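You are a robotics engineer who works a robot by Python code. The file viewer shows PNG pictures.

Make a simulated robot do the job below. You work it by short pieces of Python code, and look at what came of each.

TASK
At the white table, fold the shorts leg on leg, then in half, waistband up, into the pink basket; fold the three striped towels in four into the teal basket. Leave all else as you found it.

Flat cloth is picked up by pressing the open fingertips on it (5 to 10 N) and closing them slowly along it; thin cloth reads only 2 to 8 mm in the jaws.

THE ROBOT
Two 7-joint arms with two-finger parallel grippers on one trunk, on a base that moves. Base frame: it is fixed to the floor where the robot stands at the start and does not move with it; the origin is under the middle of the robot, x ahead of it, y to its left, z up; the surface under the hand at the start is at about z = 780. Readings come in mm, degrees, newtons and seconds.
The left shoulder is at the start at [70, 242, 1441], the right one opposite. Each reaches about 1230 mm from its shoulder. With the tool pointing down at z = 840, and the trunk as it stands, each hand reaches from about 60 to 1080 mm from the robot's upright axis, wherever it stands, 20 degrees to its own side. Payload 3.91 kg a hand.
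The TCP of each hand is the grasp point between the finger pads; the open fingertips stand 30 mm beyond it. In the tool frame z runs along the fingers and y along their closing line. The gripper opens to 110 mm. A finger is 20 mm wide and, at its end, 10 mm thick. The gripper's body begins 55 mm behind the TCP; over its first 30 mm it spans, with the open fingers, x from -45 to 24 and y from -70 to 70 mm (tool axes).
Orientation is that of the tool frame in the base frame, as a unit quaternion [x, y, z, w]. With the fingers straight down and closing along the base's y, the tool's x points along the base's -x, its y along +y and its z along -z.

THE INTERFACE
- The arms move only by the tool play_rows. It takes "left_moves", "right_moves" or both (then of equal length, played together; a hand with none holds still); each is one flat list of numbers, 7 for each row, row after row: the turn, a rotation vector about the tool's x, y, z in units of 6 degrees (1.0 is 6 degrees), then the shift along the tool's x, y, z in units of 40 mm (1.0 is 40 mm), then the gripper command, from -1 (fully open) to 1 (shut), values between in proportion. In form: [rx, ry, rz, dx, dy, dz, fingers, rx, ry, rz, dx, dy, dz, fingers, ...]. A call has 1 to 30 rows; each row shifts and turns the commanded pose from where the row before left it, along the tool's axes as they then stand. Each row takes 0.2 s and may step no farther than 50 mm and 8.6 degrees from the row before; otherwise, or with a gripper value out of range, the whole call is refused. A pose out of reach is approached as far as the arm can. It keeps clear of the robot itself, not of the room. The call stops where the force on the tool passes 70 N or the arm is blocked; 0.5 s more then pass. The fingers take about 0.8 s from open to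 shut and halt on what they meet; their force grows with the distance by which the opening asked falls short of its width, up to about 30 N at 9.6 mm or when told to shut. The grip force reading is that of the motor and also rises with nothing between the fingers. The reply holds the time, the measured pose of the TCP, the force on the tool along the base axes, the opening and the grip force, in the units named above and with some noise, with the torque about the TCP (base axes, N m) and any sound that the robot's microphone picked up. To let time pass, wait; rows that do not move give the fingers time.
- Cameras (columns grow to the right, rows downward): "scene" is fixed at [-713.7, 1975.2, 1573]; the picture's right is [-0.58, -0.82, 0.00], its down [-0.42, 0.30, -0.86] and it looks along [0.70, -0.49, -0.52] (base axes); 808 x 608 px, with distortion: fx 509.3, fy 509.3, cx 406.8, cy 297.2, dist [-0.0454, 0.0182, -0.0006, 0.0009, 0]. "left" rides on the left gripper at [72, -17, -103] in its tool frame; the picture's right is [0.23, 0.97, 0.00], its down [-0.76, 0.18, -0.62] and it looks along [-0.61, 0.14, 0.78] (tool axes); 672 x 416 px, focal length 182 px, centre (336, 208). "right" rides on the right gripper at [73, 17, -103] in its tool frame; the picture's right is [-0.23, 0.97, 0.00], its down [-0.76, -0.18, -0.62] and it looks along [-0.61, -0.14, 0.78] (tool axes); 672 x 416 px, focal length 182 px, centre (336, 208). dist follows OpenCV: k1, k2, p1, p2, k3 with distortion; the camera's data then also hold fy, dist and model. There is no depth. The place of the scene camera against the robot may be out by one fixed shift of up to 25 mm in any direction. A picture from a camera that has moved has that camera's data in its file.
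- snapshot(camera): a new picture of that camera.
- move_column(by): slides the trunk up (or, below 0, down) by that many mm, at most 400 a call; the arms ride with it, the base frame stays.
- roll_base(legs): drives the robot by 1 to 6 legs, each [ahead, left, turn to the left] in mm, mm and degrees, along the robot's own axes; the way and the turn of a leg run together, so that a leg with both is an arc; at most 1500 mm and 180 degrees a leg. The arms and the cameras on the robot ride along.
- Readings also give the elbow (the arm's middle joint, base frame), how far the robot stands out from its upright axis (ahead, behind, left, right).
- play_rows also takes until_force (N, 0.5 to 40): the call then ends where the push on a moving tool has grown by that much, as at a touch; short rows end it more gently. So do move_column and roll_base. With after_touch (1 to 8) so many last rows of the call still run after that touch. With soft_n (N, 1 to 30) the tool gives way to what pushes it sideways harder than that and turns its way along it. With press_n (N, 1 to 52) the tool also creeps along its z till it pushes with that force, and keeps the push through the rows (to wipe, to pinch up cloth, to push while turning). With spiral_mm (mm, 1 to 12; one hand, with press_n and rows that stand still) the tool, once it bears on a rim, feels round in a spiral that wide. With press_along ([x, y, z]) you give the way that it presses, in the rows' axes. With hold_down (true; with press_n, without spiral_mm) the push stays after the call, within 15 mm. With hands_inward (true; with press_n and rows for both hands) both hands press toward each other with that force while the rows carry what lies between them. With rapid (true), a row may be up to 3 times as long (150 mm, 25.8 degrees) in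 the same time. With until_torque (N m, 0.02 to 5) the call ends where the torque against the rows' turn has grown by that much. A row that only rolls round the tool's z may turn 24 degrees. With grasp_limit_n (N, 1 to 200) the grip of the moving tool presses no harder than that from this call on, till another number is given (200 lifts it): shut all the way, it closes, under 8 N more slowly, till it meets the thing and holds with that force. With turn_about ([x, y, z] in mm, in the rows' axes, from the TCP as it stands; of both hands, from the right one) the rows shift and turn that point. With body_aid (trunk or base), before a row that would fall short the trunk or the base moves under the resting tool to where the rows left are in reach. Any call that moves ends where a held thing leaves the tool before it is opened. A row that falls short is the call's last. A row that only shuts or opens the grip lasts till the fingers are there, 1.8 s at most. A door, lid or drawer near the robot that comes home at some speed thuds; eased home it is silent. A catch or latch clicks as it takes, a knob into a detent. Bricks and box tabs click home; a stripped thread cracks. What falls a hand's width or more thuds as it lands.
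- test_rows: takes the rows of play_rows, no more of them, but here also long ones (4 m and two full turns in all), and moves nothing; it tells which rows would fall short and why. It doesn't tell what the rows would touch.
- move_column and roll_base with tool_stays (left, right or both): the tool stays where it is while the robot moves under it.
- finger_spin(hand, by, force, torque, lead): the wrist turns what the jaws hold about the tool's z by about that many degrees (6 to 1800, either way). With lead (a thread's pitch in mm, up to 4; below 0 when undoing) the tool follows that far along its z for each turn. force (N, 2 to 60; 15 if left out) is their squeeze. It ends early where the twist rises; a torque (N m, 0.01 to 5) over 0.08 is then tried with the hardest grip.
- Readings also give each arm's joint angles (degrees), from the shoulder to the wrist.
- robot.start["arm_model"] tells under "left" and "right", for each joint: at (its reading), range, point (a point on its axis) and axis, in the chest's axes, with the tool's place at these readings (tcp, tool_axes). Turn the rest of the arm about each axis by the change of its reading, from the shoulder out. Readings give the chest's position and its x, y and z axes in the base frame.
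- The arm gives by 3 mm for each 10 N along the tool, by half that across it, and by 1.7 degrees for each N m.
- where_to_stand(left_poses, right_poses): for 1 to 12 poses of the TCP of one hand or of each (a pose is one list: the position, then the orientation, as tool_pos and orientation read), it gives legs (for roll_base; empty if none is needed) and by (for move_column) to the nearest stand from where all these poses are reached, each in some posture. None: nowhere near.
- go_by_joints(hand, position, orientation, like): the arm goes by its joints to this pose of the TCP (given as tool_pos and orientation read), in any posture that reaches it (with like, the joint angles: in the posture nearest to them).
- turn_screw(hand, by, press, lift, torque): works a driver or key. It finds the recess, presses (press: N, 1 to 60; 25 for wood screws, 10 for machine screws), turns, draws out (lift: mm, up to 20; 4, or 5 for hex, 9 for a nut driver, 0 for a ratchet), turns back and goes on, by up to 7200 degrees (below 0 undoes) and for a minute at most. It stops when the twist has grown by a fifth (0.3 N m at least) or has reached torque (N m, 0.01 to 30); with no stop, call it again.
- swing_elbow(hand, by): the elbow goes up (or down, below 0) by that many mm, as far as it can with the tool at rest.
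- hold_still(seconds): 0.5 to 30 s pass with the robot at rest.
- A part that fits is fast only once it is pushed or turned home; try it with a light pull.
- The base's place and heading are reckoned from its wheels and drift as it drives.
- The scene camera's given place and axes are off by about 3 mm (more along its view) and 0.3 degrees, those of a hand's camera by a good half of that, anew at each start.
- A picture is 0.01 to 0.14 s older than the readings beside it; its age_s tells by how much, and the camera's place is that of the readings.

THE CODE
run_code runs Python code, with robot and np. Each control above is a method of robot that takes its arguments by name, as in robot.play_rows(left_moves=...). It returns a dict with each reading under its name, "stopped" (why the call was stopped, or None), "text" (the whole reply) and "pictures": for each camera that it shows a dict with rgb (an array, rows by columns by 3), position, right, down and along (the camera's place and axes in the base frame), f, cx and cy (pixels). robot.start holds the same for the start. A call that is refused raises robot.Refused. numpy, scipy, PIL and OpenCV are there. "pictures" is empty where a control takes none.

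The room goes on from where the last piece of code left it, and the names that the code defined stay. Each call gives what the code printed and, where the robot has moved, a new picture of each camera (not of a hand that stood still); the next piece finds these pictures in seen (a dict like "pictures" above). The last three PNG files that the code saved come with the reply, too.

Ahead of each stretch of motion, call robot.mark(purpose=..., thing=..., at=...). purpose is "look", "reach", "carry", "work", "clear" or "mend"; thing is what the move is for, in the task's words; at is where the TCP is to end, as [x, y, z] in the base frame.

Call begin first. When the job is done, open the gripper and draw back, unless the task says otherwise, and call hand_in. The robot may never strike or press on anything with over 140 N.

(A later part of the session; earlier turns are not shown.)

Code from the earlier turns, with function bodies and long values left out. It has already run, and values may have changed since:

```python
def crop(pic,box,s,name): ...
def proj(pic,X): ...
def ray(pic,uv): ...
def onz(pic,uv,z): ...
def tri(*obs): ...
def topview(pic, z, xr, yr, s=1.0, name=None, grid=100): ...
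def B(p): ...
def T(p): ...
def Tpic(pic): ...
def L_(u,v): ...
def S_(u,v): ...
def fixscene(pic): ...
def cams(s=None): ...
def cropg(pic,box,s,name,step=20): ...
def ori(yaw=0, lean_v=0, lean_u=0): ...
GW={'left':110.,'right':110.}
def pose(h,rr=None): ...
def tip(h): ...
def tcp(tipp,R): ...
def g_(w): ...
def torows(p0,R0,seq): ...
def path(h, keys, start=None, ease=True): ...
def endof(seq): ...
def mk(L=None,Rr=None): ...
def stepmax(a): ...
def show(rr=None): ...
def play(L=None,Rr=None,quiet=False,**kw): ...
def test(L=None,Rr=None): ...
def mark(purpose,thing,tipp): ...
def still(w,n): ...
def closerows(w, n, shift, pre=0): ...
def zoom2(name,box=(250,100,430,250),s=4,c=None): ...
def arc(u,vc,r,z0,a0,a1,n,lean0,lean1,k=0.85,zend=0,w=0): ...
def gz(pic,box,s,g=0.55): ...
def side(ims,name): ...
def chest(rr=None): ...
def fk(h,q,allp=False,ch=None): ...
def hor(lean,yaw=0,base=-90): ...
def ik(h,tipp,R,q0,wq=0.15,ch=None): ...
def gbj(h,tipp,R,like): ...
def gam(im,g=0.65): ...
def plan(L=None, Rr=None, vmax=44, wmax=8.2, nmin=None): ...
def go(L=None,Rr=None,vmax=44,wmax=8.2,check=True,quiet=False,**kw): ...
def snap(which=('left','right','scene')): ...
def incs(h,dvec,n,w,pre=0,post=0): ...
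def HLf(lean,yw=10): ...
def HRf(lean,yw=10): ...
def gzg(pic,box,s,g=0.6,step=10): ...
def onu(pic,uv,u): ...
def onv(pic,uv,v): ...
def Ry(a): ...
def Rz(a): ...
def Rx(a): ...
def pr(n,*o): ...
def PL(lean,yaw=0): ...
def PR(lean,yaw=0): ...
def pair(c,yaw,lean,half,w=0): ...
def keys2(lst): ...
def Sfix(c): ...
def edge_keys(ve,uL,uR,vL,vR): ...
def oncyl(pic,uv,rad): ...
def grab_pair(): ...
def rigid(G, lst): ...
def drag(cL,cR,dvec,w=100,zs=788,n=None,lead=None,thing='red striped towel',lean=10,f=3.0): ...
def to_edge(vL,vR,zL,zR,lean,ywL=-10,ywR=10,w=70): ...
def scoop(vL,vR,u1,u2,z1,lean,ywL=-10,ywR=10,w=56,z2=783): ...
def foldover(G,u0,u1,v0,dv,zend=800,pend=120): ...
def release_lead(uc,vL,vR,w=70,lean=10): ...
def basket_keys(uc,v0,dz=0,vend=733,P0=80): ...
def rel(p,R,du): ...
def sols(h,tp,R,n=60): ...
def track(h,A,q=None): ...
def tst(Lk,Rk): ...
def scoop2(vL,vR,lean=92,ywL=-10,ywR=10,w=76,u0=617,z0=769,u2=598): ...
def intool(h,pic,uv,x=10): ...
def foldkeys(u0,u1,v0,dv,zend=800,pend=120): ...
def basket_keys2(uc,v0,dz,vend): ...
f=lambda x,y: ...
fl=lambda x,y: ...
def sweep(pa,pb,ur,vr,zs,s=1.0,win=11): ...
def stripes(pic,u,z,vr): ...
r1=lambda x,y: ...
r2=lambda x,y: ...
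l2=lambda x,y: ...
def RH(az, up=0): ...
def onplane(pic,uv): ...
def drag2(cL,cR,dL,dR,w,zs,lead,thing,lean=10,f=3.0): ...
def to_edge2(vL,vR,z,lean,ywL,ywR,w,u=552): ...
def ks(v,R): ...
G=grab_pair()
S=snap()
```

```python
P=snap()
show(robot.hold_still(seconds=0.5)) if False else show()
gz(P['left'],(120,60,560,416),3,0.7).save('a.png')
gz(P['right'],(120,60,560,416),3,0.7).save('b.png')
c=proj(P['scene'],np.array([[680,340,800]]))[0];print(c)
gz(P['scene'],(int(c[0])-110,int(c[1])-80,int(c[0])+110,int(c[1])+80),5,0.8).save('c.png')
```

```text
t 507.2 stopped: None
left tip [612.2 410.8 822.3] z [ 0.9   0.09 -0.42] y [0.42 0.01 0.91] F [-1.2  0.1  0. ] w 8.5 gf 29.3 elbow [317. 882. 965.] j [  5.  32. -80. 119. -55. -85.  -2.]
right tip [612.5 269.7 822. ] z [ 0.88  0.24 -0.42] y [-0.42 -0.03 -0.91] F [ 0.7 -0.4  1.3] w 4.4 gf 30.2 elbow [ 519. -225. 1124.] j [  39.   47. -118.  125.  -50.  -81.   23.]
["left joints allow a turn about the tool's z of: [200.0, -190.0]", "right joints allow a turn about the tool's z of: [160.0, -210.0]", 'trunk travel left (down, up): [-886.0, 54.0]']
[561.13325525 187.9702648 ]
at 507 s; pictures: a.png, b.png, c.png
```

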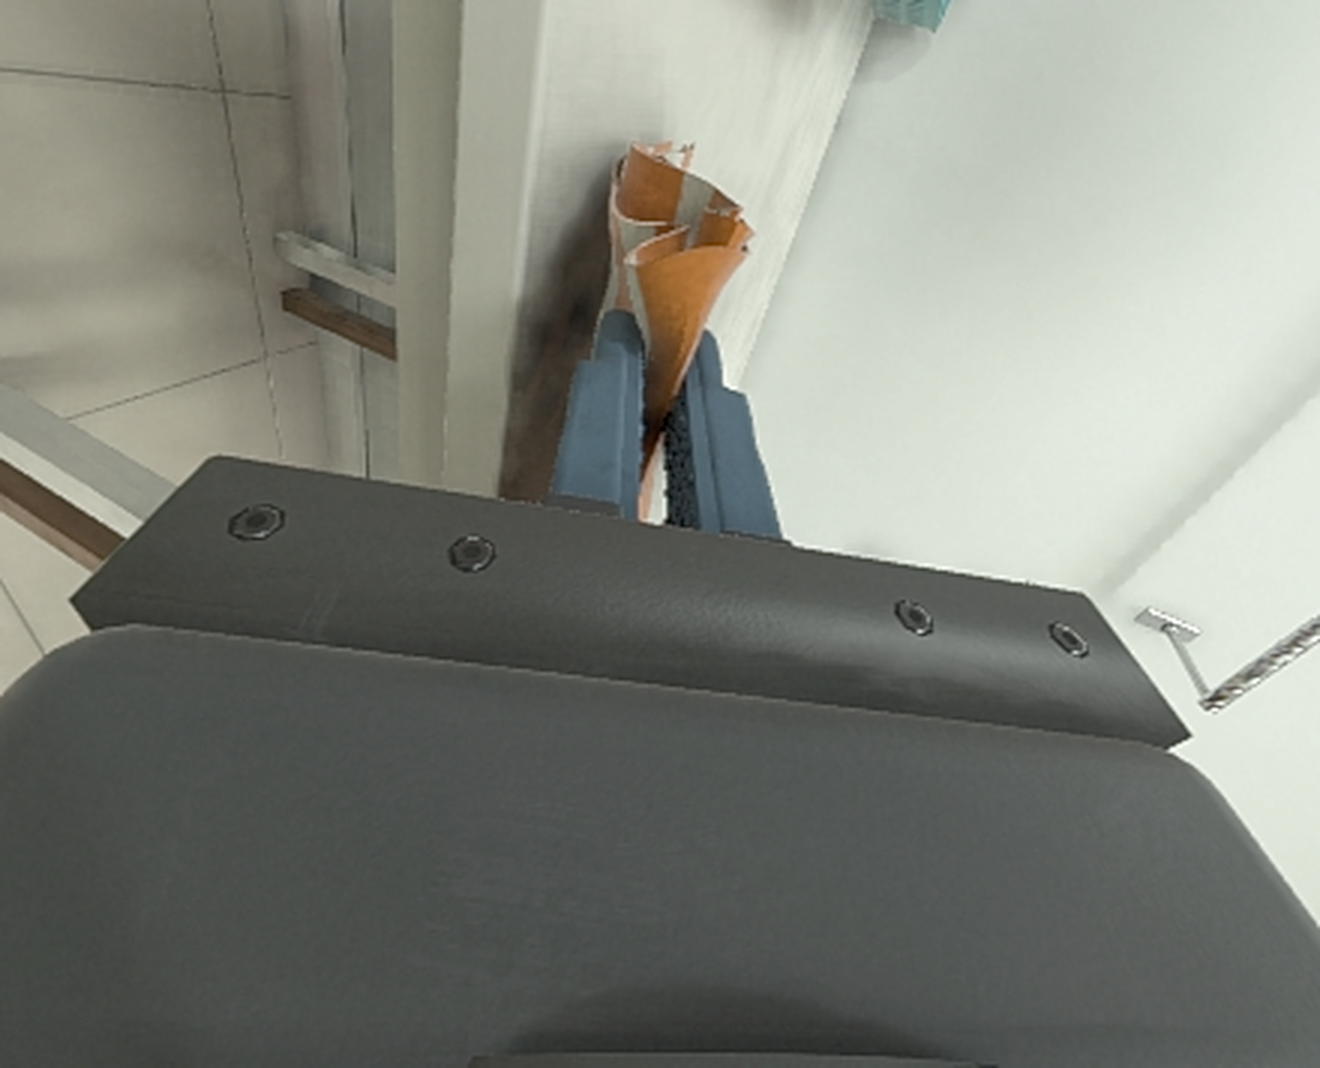

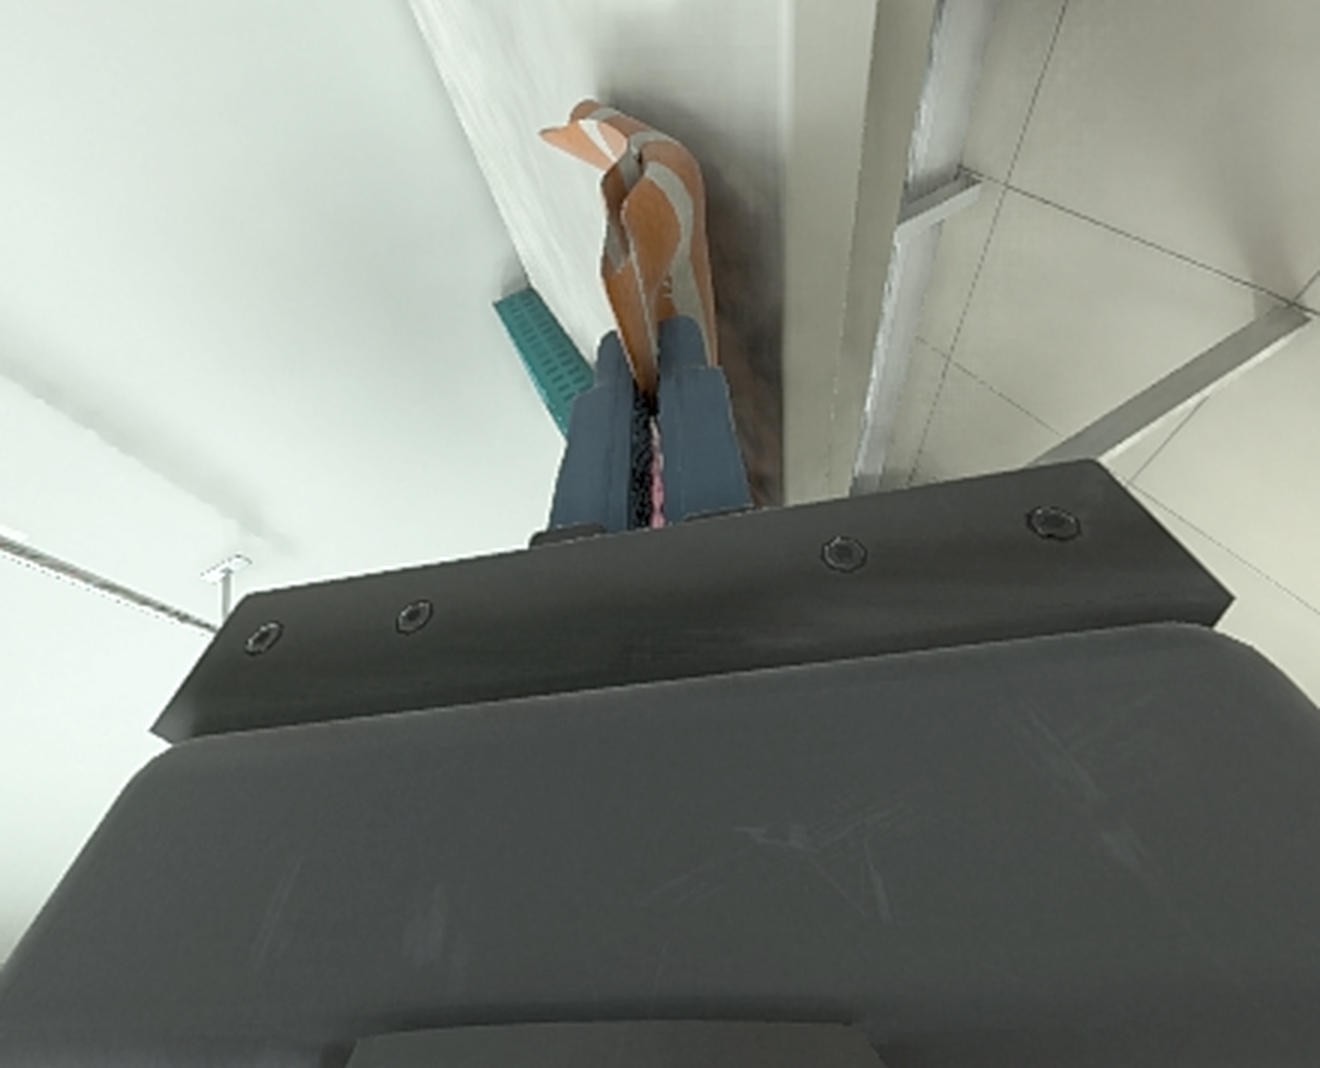

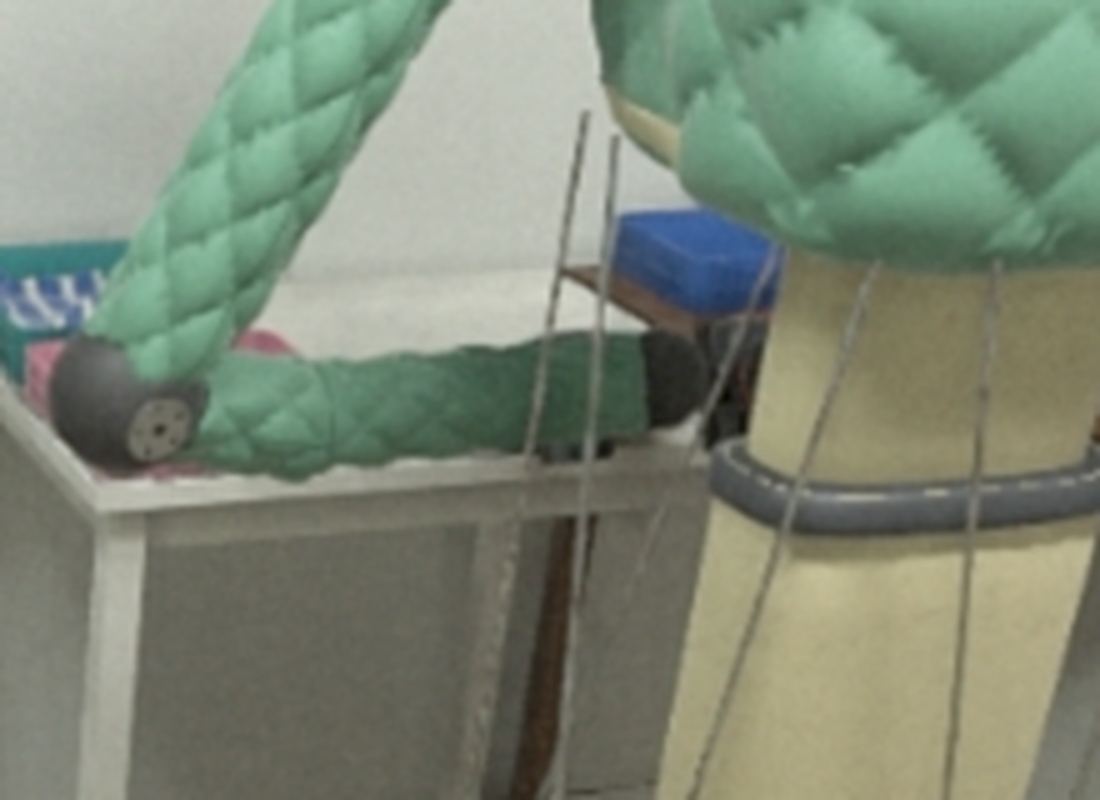

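```python
ims=[robot.snapshot(camera='left')['pictures']['left']['rgb'].astype(float) for i in range(6)]
pl=dict(P['left']);pl['rgb']=np.mean(ims,0).astype(np.uint8)
gz(pl,(300,95,390,240),9,0.7).save('a.png')
ims=[robot.snapshot(camera='right')['pictures']['right']['rgb'].astype(float) for i in range(6)]
prr=dict(P['right']);prr['rgb']=np.mean(ims,0).astype(np.uint8)
gz(prr,(285,85,375,240),9,0.7).save('b.png')
print(P['left']['position'],P['right']['position'])
```

```text
[477.17226965 470.45112932 864.5       ] [505.83147498 166.81717215 856.5       ]
at 507 s; pictures: a.png, b.png
```

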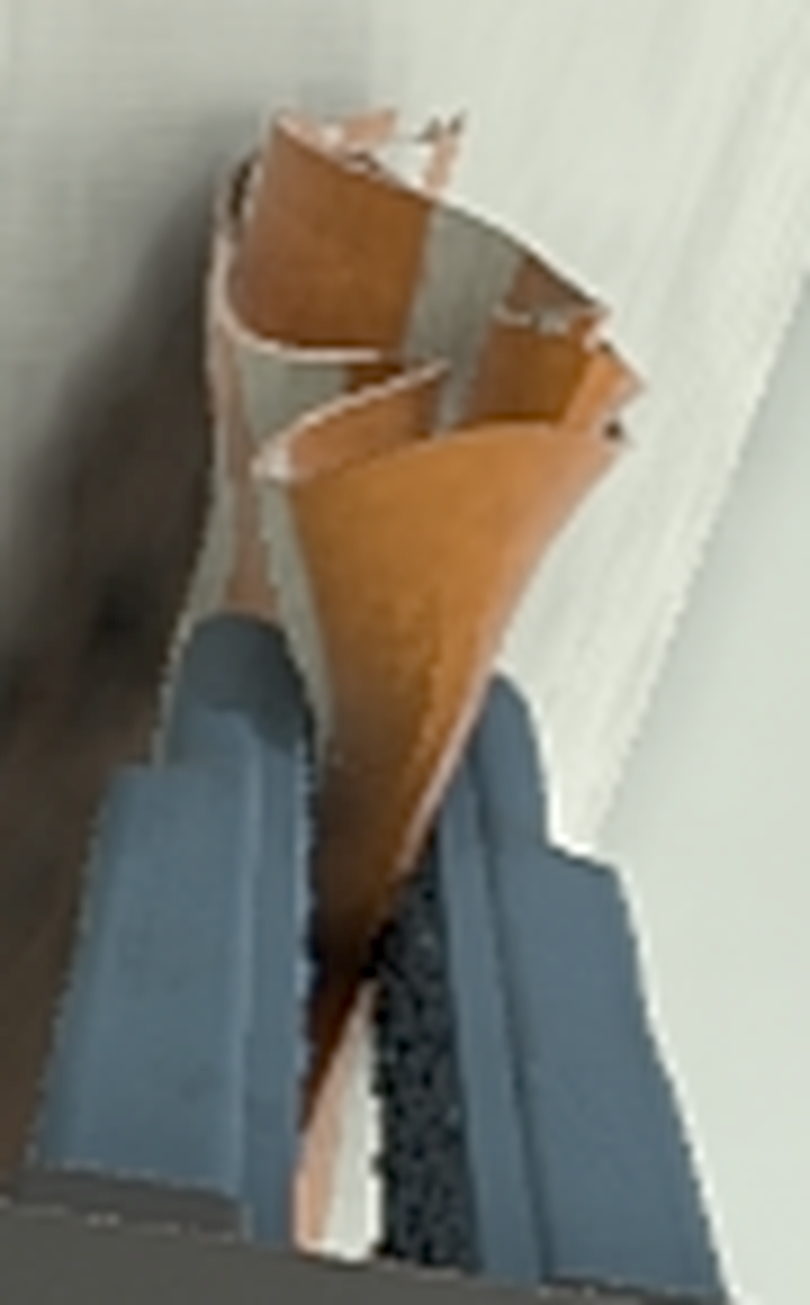

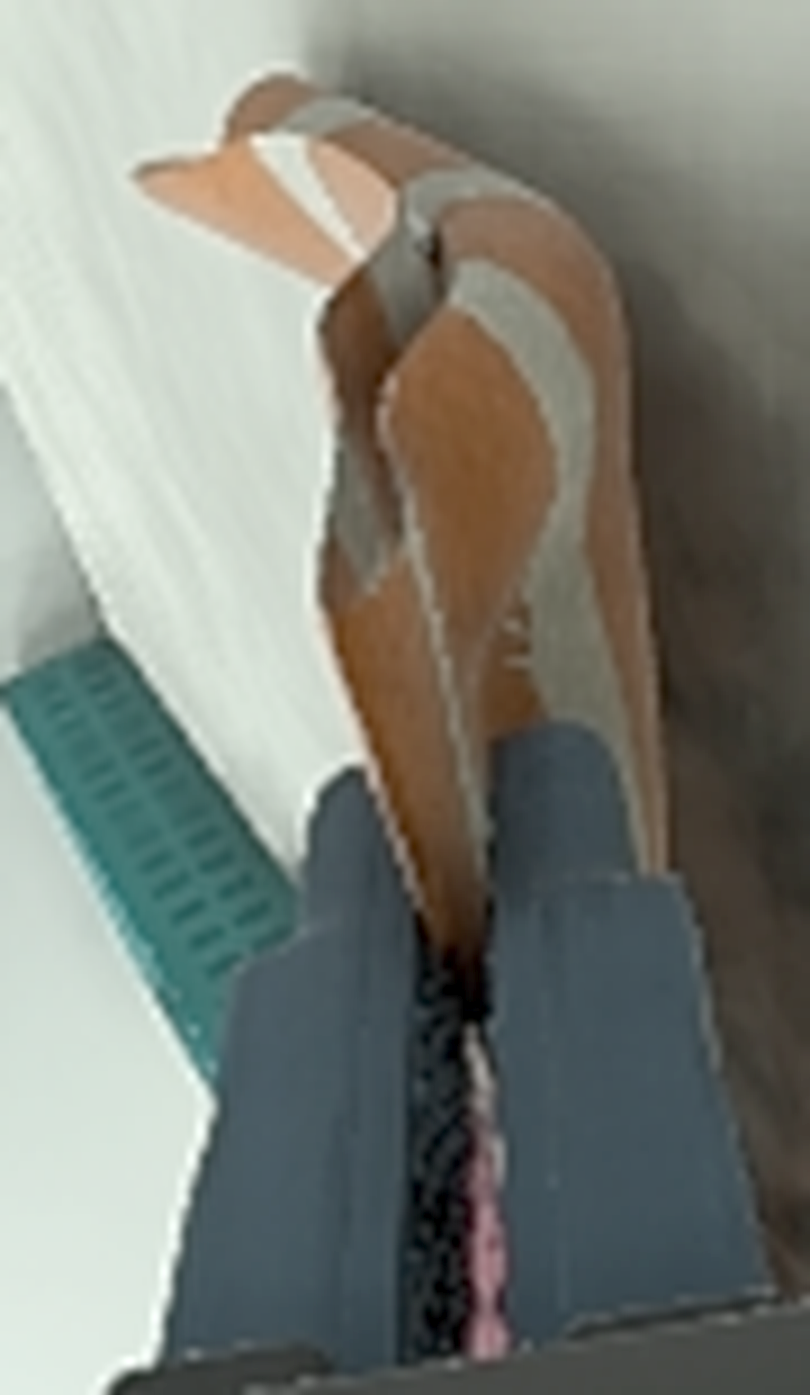

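```python
mark('mend','orange striped towel',(611,421,812))
Lk,Rk=rigid(G,[(3,(608,340,812),0,6,0)])
_,pL,RL,_=Lk[0];_,pR,RR,_=Rk[0]
p2=pL+np.array([3,10,0])
Lk+= [(5,pL+np.array([1,2,0]),RL,17),(7,p2,RL,15),(9,p2,RL,0),(12,p2,RL,0)]
Rk+= [(12,pR,RR,0)]
rr=go(Lk,Rk)
P=snap()
side([gz(P['left'],(285,85,390,240),7,0.7),gz(P['right'],(275,75,380,230),7,0.7)],'a.png')
```

```text
t 510.0 stopped: None
left tip [610.8 421.2 811.7] z [ 0.97  0.09 -0.24] y [0.24 0.01 0.97] F [-1.6 -0.8  0.2] w 6.5 gf 27.8 elbow [315. 887. 967.] j [  5.  32. -83. 114. -68. -85.   6.]
right tip [608.4 269.2 811.5] z [ 0.95  0.24 -0.22] y [-0.22 -0.02 -0.98] F [0.4 0.1 1.4] w 4.4 gf 29.9 elbow [ 508. -210. 1099.] j [  36.   45. -119.  118.  -64.  -86.   26.]
["left joints allow a turn about the tool's z of: [200.0, -170.0]", "right joints allow a turn about the tool's z of: [150.0, -210.0]", 'trunk travel left (down, up): [-886.0, 54.0]']
at 510 s; pictures: scene, right, left, a.png
```

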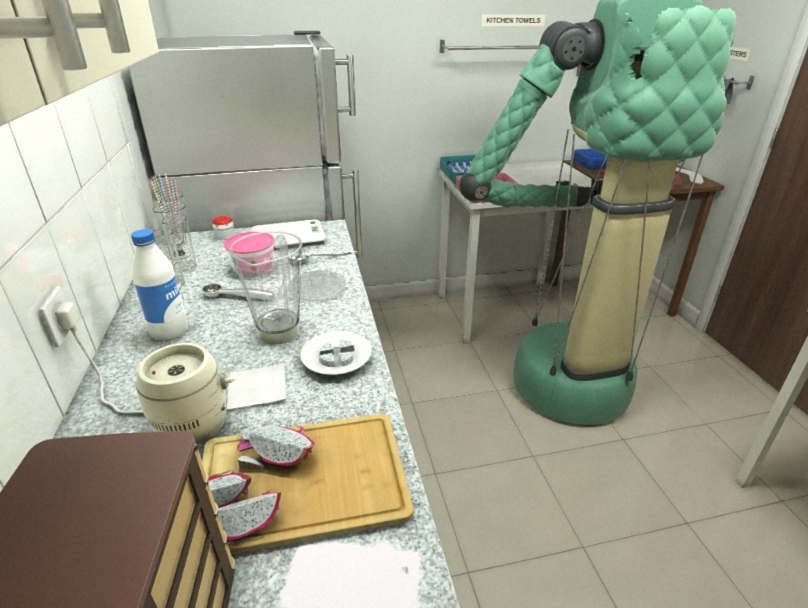

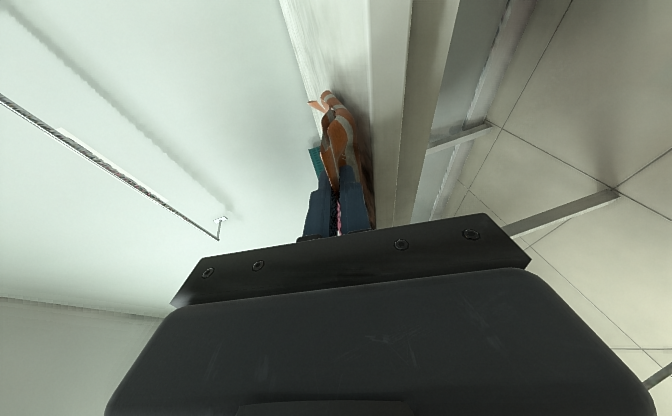

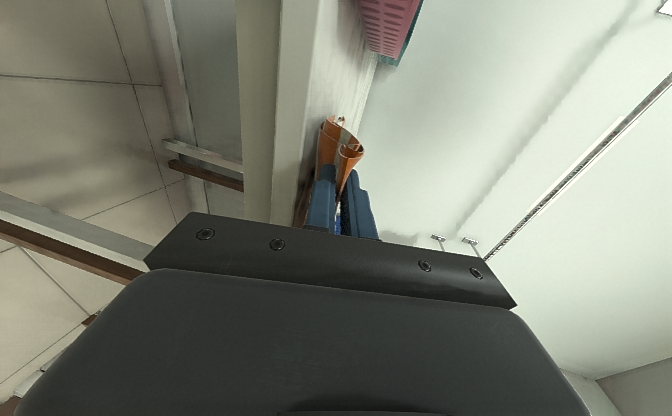

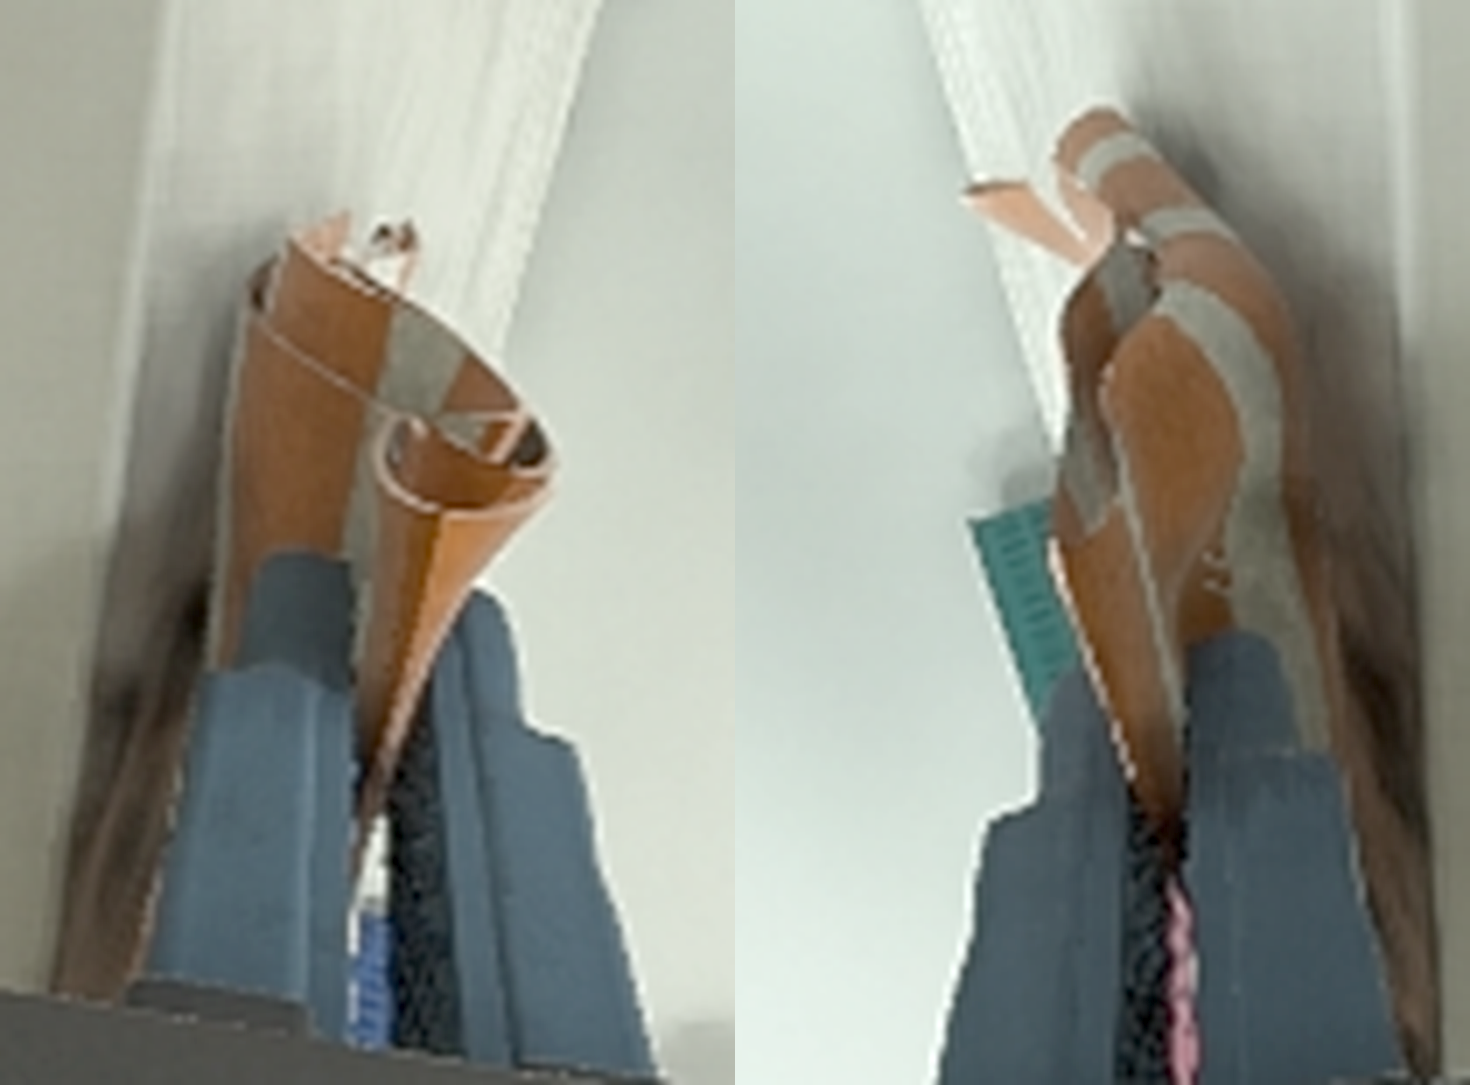

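```python
G=grab_pair()   # lean 77 at pitch 0
print(G['dl'])
K1=[(4,(622,347,842),-1,19,0),(10,(695,368,918),-15,53,0)]
K2=[(6,(830,440,955),-58,68,0),(11,(962,505,950),-88,67,0),(15,(1000,585,925),-90,63,0),(18,(1000,640,900),-90,59,0),(21,(1000,682,868),-90,57,0),(25,(1000,720,813),-90,59,0)]
print(tst(*rigid(G,K1+[(k[0]+10,)+k[1:] for k in K2])))
mark('carry','orange striped towel',(1000,720,813))
rr=go(*rigid(G,K1))
P=snap()
c=proj(P['scene'],np.array([[695,368,860]]))[0]
side([gz(P['left'],(260,60,420,250),5,0.7),gz(P['right'],(250,60,410,250),5,0.7)],'a.png')
gz(P['scene'],(int(c[0])-70,int(c[1])-50,int(c[0])+70,int(c[1])+50),8,0.8).save('c.png')
```

```text
-0.97496782,  0.17322271,  0.13939743],
                            [-0.20882474, -0.49808289, -0.84160897]])), np.float64(0.0)), (array([661.18590269, 290.83447959, 945.48221351]), Rotation.from_matrix(array([[-0.13367717, -0.88565968,  0.44467667],
                            [-0.96812118,  0.21261327,  0.13242723],
                            [-0.21182962, -0.41279841, -0.88584744]])), np.float64(0.0)), (array([673.75254267, 301.40056248, 954.40356793]), Rotation.from_matrix(array([[-0.25866455, -0.86624903,  0.42744037],
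                            [-0.93821067,  0.3306112 ,  0.10225938],
                            [-0.22989866, -0.37457824, -0.89824148]])), np.float64(0.0)), (array([687.6763129 , 317.18796306, 963.28037243]), Rotation.from_matrix(array([[-0.3776936 , -0.8318865 ,  0.40658627],
                            [-0.89362318,  0.44247434,  0.07519359],
                            [-0.24245652, -0.33493478, -0.91051278]])), np.float64(0.0)), (array([702.9389461 , 336.58428106, 971.43743829]), Rotation.from_matrix(array([[-0.49080979, -0.78295347,  0.38221671],
                            [-0.83474178,  0.54825811,  0.05117815],
                            [-0.24962352, -0.29393352, -0.92265442]])), np.float64(0.0)), (array([719.52720035, 357.97275571, 978.19939146]), Rotation.from_matrix(array([[-0.59777687, -0.71913702,  0.35426652],
                            [-0.76126845,  0.64772822,  0.03030675],
                            [-0.25126312, -0.25157525, -0.93465327]])), np.float64(0.0)), (array([737.43107239, 379.7305263 , 982.88978847]), Rotation.from_matrix(array([[-0.6978028 , -0.63955035,  0.32256256],
                            [-0.67236857,  0.74010452,  0.01287637],
                            [-0.2469651 , -0.20789576, -0.94646056]])), np.float64(0.0)), (array([756.64158768, 400.22707427, 984.8301944 ]), Rotation.from_matrix(array([[-7.89268360e-01, -5.42904528e-01,  2.86897419e-01],
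                            [-5.66867336e-01,  8.23808903e-01, -5.60720263e-04],
                            [-2.36044230e-01, -1.63075334e-01, -9.57961146e-01]])), np.float64(0.0)), (array([779.06218219, 420.6854115 , 984.58345896]), Rotation.from_matrix(array([[-0.84019801, -0.4605633 ,  0.28626693],
                            [-0.4886316 ,  0.87192742, -0.03133273],
                            [-0.23517328, -0.16620477, -0.95763746]])), np.float64(0.0)), (array([806.33470781, 442.03058348, 983.89601242]), Rotation.from_matrix(array([[-0.88462882, -0.37098574,  0.28249146],
                            [-0.40299104,  0.9130388 , -0.06291557],
                            [-0.23458488, -0.16949845, -0.95720437]])), np.float64(0.0)), (array([834.58851563, 463.90073017, 982.82251165]), Rotation.from_matrix(array([[-0.92149504, -0.27402157,  0.27524365],
                            [-0.30974698,  0.94604457, -0.09516548],
                            [-0.23431536, -0.17295041, -0.95665274]])), np.float64(0.0)), (array([859.95458497, 485.93132036, 981.41758733]), Rotation.from_matrix(array([[-0.94944293, -0.16966788,  0.26414186],
                            [-0.20883131,  0.96955863, -0.12784968],
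                            [-0.23440904, -0.17654707, -0.95597256]])), np.float64(0.0)), (array([878.56514685, 507.75435054, 979.73586403]), Rotation.from_matrix(array([[-0.96681668, -0.05816009,  0.24876276],
                            [-0.10039485,  0.98189725, -0.16061964],
                            [-0.23491781, -0.18026424, -0.95515361]])), np.float64(0.0)), (array([892.07628308, 529.15440166, 976.09240576]), Rotation.from_matrix(array([[-0.967534  , -0.05031229,  0.24768252],
                            [-0.09643199,  0.97933731, -0.17776195],
                            [-0.23362112, -0.19587524, -0.95239386]])), np.float64(0.0)), (array([904.33012926, 550.78198179, 969.75015462]), Rotation.from_matrix(array([[-0.96825556, -0.04206713,  0.24639709],
                            [-0.09223128,  0.97630632, -0.1957533 ],
                            [-0.23232425, -0.21226474, -0.94919393]])), np.float64(0.0)), (array([913.23812921, 572.13846607, 962.03404915]), Rotation.from_matrix(array([[-0.96898713, -0.03329189,  0.24485831],
                            [-0.08771832,  0.97269324, -0.21487988],
                            [-0.23101827, -0.22969439, -0.94544754]])), np.float64(0.0)), (array([916.71209856, 592.72497761, 954.26829293]), Rotation.from_matrix(array([[-0.96973145, -0.02385694,  0.24300567],
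                            [-0.0828171 ,  0.96835892, -0.23541946],
                            [-0.22970032, -0.24841868, -0.94102387]])), np.float64(0.0)), (array([916.71209856, 612.70618895, 946.49317004]), Rotation.from_matrix(array([[-0.96973145, -0.02385694,  0.24300567],
                            [-0.08781686,  0.96269911, -0.25592698],
                            [-0.22783571, -0.26952044, -0.93565465]])), np.float64(0.0)), (array([916.71209856, 632.05089711, 937.92391198]), Rotation.from_matrix(array([[-0.96973145, -0.02385694,  0.24300567],
                            [-0.09325446,  0.95596001, -0.27828775],
                            [-0.22566461, -0.29252574, -0.92924925]])), np.float64(0.0)), (array([916.71209856, 649.74781286, 928.65812964]), Rotation.from_matrix(array([[-0.96973145, -0.02385694,  0.24300567],
                            [-0.09863845,  0.94867124, -0.3004885 ],
                            [-0.22336376, -0.31536285, -0.92230955]])), np.float64(0.0)), (array([916.71209856, 665.50183898, 918.73487974]), Rotation.from_matrix(array([[-0.96973145, -0.02385694,  0.24300567],
                            [-0.10130937,  0.94482203, -0.31152488],
                            [-0.22216508, -0.32671422, -0.91864057]])), np.float64(0.0)), (array([916.71209856, 680.00046909, 907.93761759]), Rotation.from_matrix(array([[-0.96973145, -0.02385694,  0.24300567],
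                            [-0.10396572,  0.94083699, -0.32251648],
                            [-0.22093447, -0.33801863, -0.91483953]])), np.float64(0.0)), (array([916.71209856, 692.74202906, 896.30047812]), Rotation.from_matrix(array([[-0.96973145, -0.02385694,  0.24300567],
                            [-0.10637364,  0.93708733, -0.33249359],
                            [-0.21978526, -0.34827889, -0.91126081]])), np.float64(0.0)), (array([916.71209856, 704.79461626, 881.10069466]), Rotation.from_matrix(array([[-0.96973145, -0.02385694,  0.24300567],
                            [-0.10392696,  0.94089628, -0.32235597],
                            [-0.22095271, -0.33785357, -0.9148961 ]])), np.float64(0.0)), (array([916.71209856, 716.81883757, 863.05821677]), Rotation.from_matrix(array([[-0.96973145, -0.02385694,  0.24300567],
                            [-0.10140772,  0.94467728, -0.31193158],
                            [-0.2221202 , -0.32713251, -0.91850255]])), np.float64(0.0)), (array([916.71209856, 726.05590701, 847.9756886 ]), Rotation.from_matrix(array([[-0.96973145, -0.02385694,  0.24300567],
                            [-0.09943553,  0.94753892, -0.30378047],
                            [-0.22301006, -0.31874887, -0.92123052]])), np.float64(0.0)), (array([916.71209856, 729.74781286, 841.65812964]), Rotation.from_matrix(array([[-0.96973145, -0.02385694,  0.24300567],
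                            [-0.09863845,  0.94867124, -0.3004885 ],
                            [-0.22336376, -0.31536285, -0.92230955]])), np.float64(0.0))])
t 512.8 stopped: None
left tip [714.7 441.9 917.7] z [ 0.4  -0.02 -0.91] y [ 0.89 -0.22  0.4 ] F [-1.2 -1.3 -0.1] w 6.1 gf 27.3 elbow [ 455.  907. 1014.] j [ 22.  34. -63. 130.  13. -97. -34.]
right tip [674.1 295.2 919.8] z [ 0.45  0.13 -0.89] y [-0.88  0.21 -0.41] F [0.8 0.5 1. ] w 4.4 gf 29.8 elbow [ 590. -227. 1194.] j [  52.   48. -101.  137.   16.  -80.   20.]
["left joints allow a turn about the tool's z of: [210.0, -150.0]", "right joints allow a turn about the tool's z of: [230.0, -230.0]", 'trunk travel left (down, up): [-886.0, 54.0]']
at 513 s; pictures: scene, right, left, a.png, c.png
```

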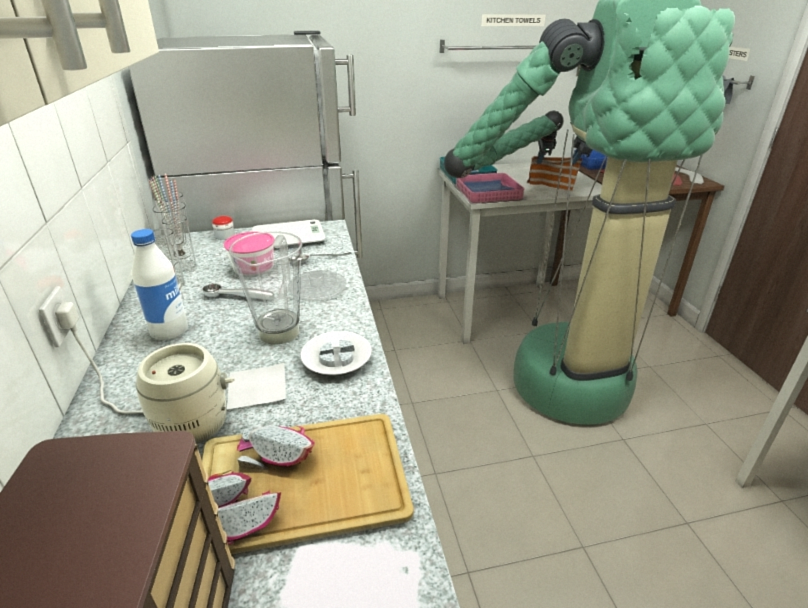

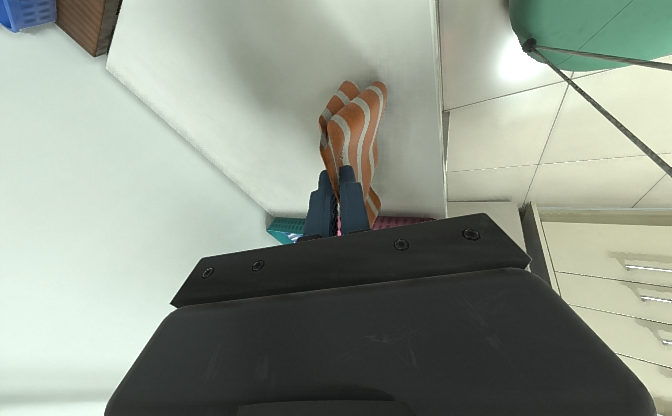

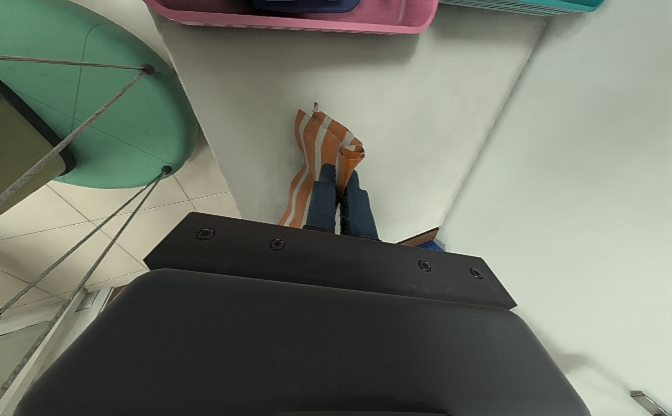

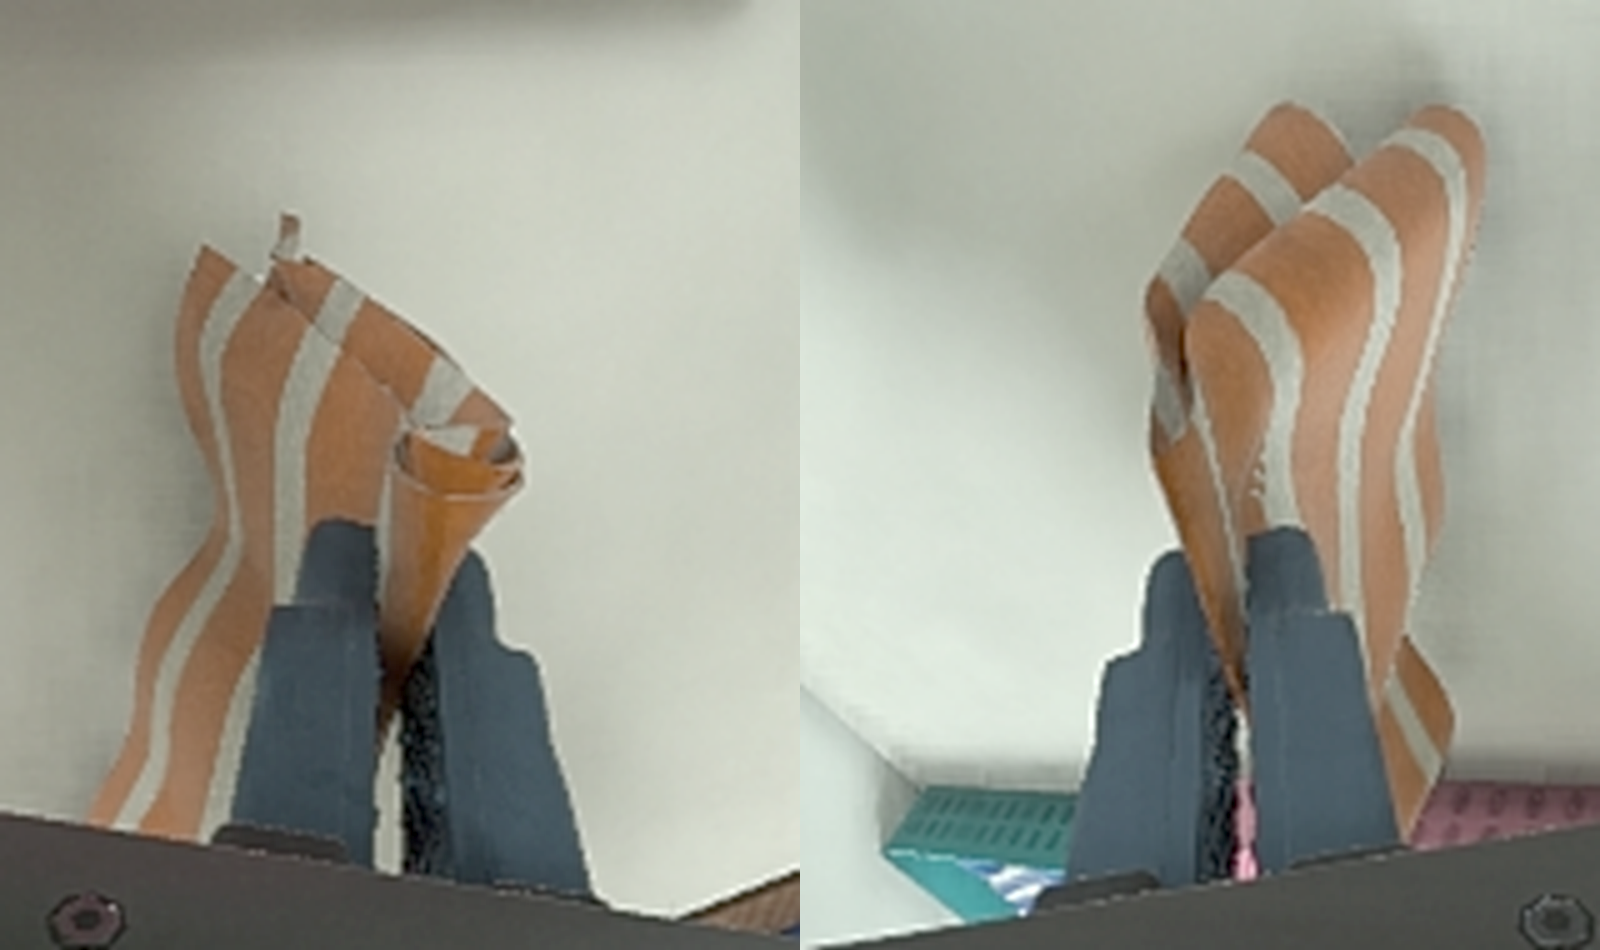

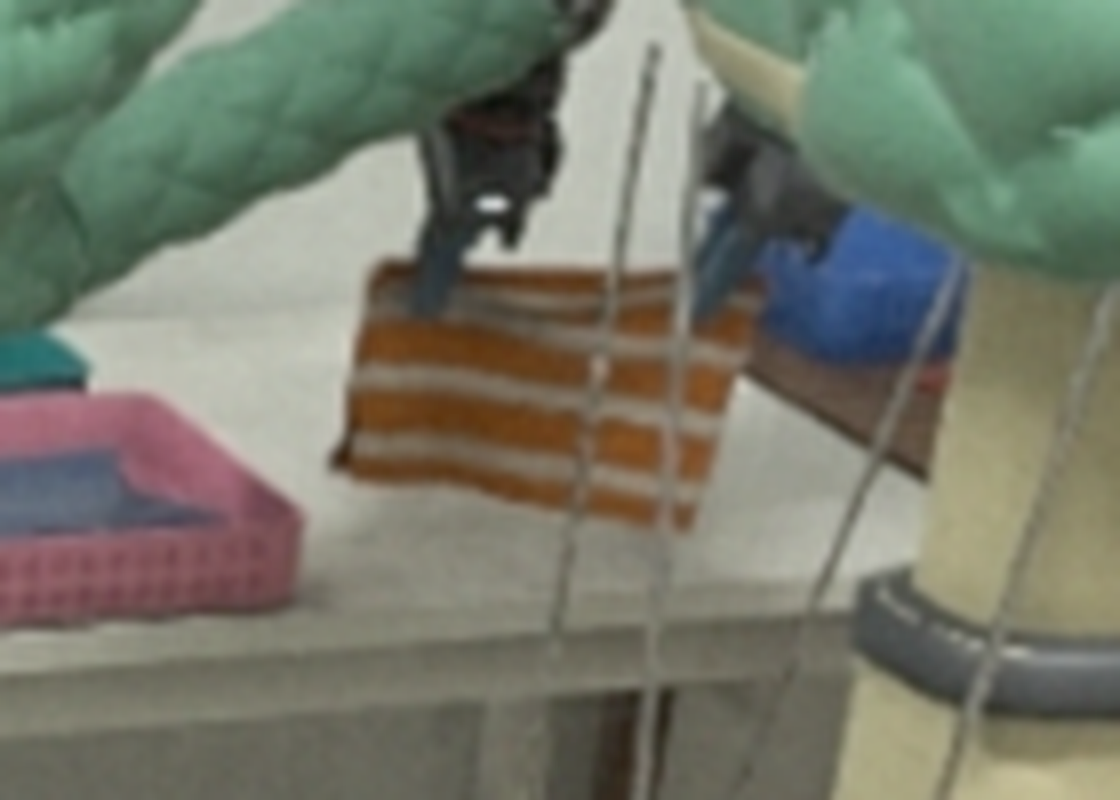

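```python
x0,y0=int(c[0])-70,int(c[1])-50
def sc(x,y): return (x0+x/8,y0+y/8)
print('tips in scene',(proj(P['scene'],np.array([tip('left'),tip('right')]))-[x0,y0])*8)
for nm,a,b in [('L bottom',('left',(260+205/5,60+247/5)),sc(352,478)),('L bottom2',('left',(260+290/5,60+215/5)),sc(335,465)),('L top',('left',(260+460/5,60+495/5)),sc(378,265)),('R bottom',('right',(250+(1440-800)/5,60+105/5)),sc(692,530))]:
    try: print(nm,tri([P[a[0]],P['scene']],[a[1],b]))
    except Exception as e: print(e)
```

```text
tips in scene [[441.70081744 307.14401078]
 [708.88564103 308.18034586]]
0
0
0
0
at 513 s; pictures: none, as the robot has not moved
```

```python
def sc(x,y): return np.array((x0+(x+12)/8,y0+(y-9)/8))
for nm,a,b in [('L bottom',('left',(260+205/5,60+247/5)),sc(352,478)),('L bottom2',('left',(260+290/5,60+215/5)),sc(335,465)),('L top',('left',(260+460/5,60+495/5)),sc(378,265)),('R bottom',('right',(250+(1440-800)/5,60+105/5)),sc(692,530))]:
    print(nm,tri((P[a[0]],np.array(a[1])),(P['scene'],b)))
```

```text
L bottom (array([714.20681418, 476.59131419, 824.16884117]), [array([ 0.4, -1.3]), array([0.3, 0. ])])
L bottom2 (array([732.47922022, 480.61710515, 826.36511937]), [array([-0., -0.]), array([-0.,  0.])])
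L top (array([709.59015379, 476.8337568 , 951.15775335]), [array([ 1.9, -6.7]), array([ 0.9, -0.1])])
R bottom (array([666.00283394, 277.14537123, 792.86157767]), [array([-1.1,  2.8]), array([0.5, 0.3])])
at 513 s; pictures: none, as the robot has not moved
```

```python
K2=[(6,(835,438,945),-58,68,0),(11,(975,500,938),-88,67,0),(15,(1000,578,909),-90,63,0),(18,(1000,625,886),-90,60,0),(21,(1000,666,863),-90,58,0),(24,(1000,700,843),-90,57,0),(28,(1000,720,814),-90,59,0)]
Lk,Rk=rigid(G,K2)
La,Ra=tst(Lk,Rk)
cam=lambda k:(k[1]+k[2].apply([72,-17,-133])).round()
print([cam(k) for k in Lk])
```

```text
35 every row is in reach
[array([ 931.,  542., 1079.]), array([1110.,  544., 1071.]), array([1136.,  627., 1039.]), array([1136.,  680., 1013.]), array([1136.,  726.,  988.]), array([1136.,  762.,  967.]), array([1136.,  778.,  940.])]
at 514 s; pictures: scene
```

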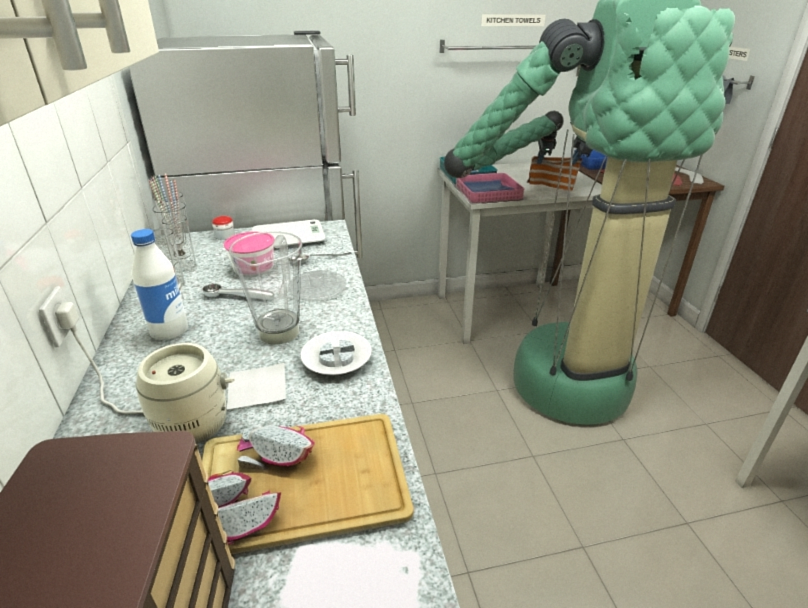

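```python
K2=[(k[0],(k[1][0]+(4 if i else 0),k[1][1],k[1][2]))+k[2:] for i,k in enumerate(K2)]
mark('carry','orange striped towel',(1004,720,814))
rr=go(*rigid(G,K2))
P=snap()
c=proj(P['scene'],np.array([[1004,680,820]]))[0]
side([gz(P['left'],(170,0,450,260),3,0.7),gz(P['right'],(220,0,500,260),3,0.7)],'a.png')
gz(P['scene'],(int(c[0])-50,int(c[1])-40,int(c[0])+50,int(c[1])+35),10,0.8).save('c.png')
```

```text
t 522.4 stopped: None
left tip [1079.9  718.1  813.8] z [ 0.08 -0.3  -0.95] y [ 0.02 -0.95  0.3 ] F [-1.7  0.1 -0.2] w 6.1 gf 25.7 elbow [ 599.  953. 1160.] j [  48.   40.  -63.   70.   75.  -66. -158.]
right tip [928.  718.  814.7] z [ 0.25 -0.3  -0.92] y [-0.03  0.95 -0.32] F [ 1.3 -0.3  1.2] w 4.4 gf 30.2 elbow [ 675.  325. 1120.] j [ 51. -15. -82.  54.  29. -94.  68.]
["left joints allow a turn about the tool's z of: [10.0, -30.0]", "right joints allow a turn about the tool's z of: [70.0, -250.0]", 'trunk travel left (down, up): [-886.0, 54.0]']
at 522 s; pictures: scene, right, left, a.png, c.png
```

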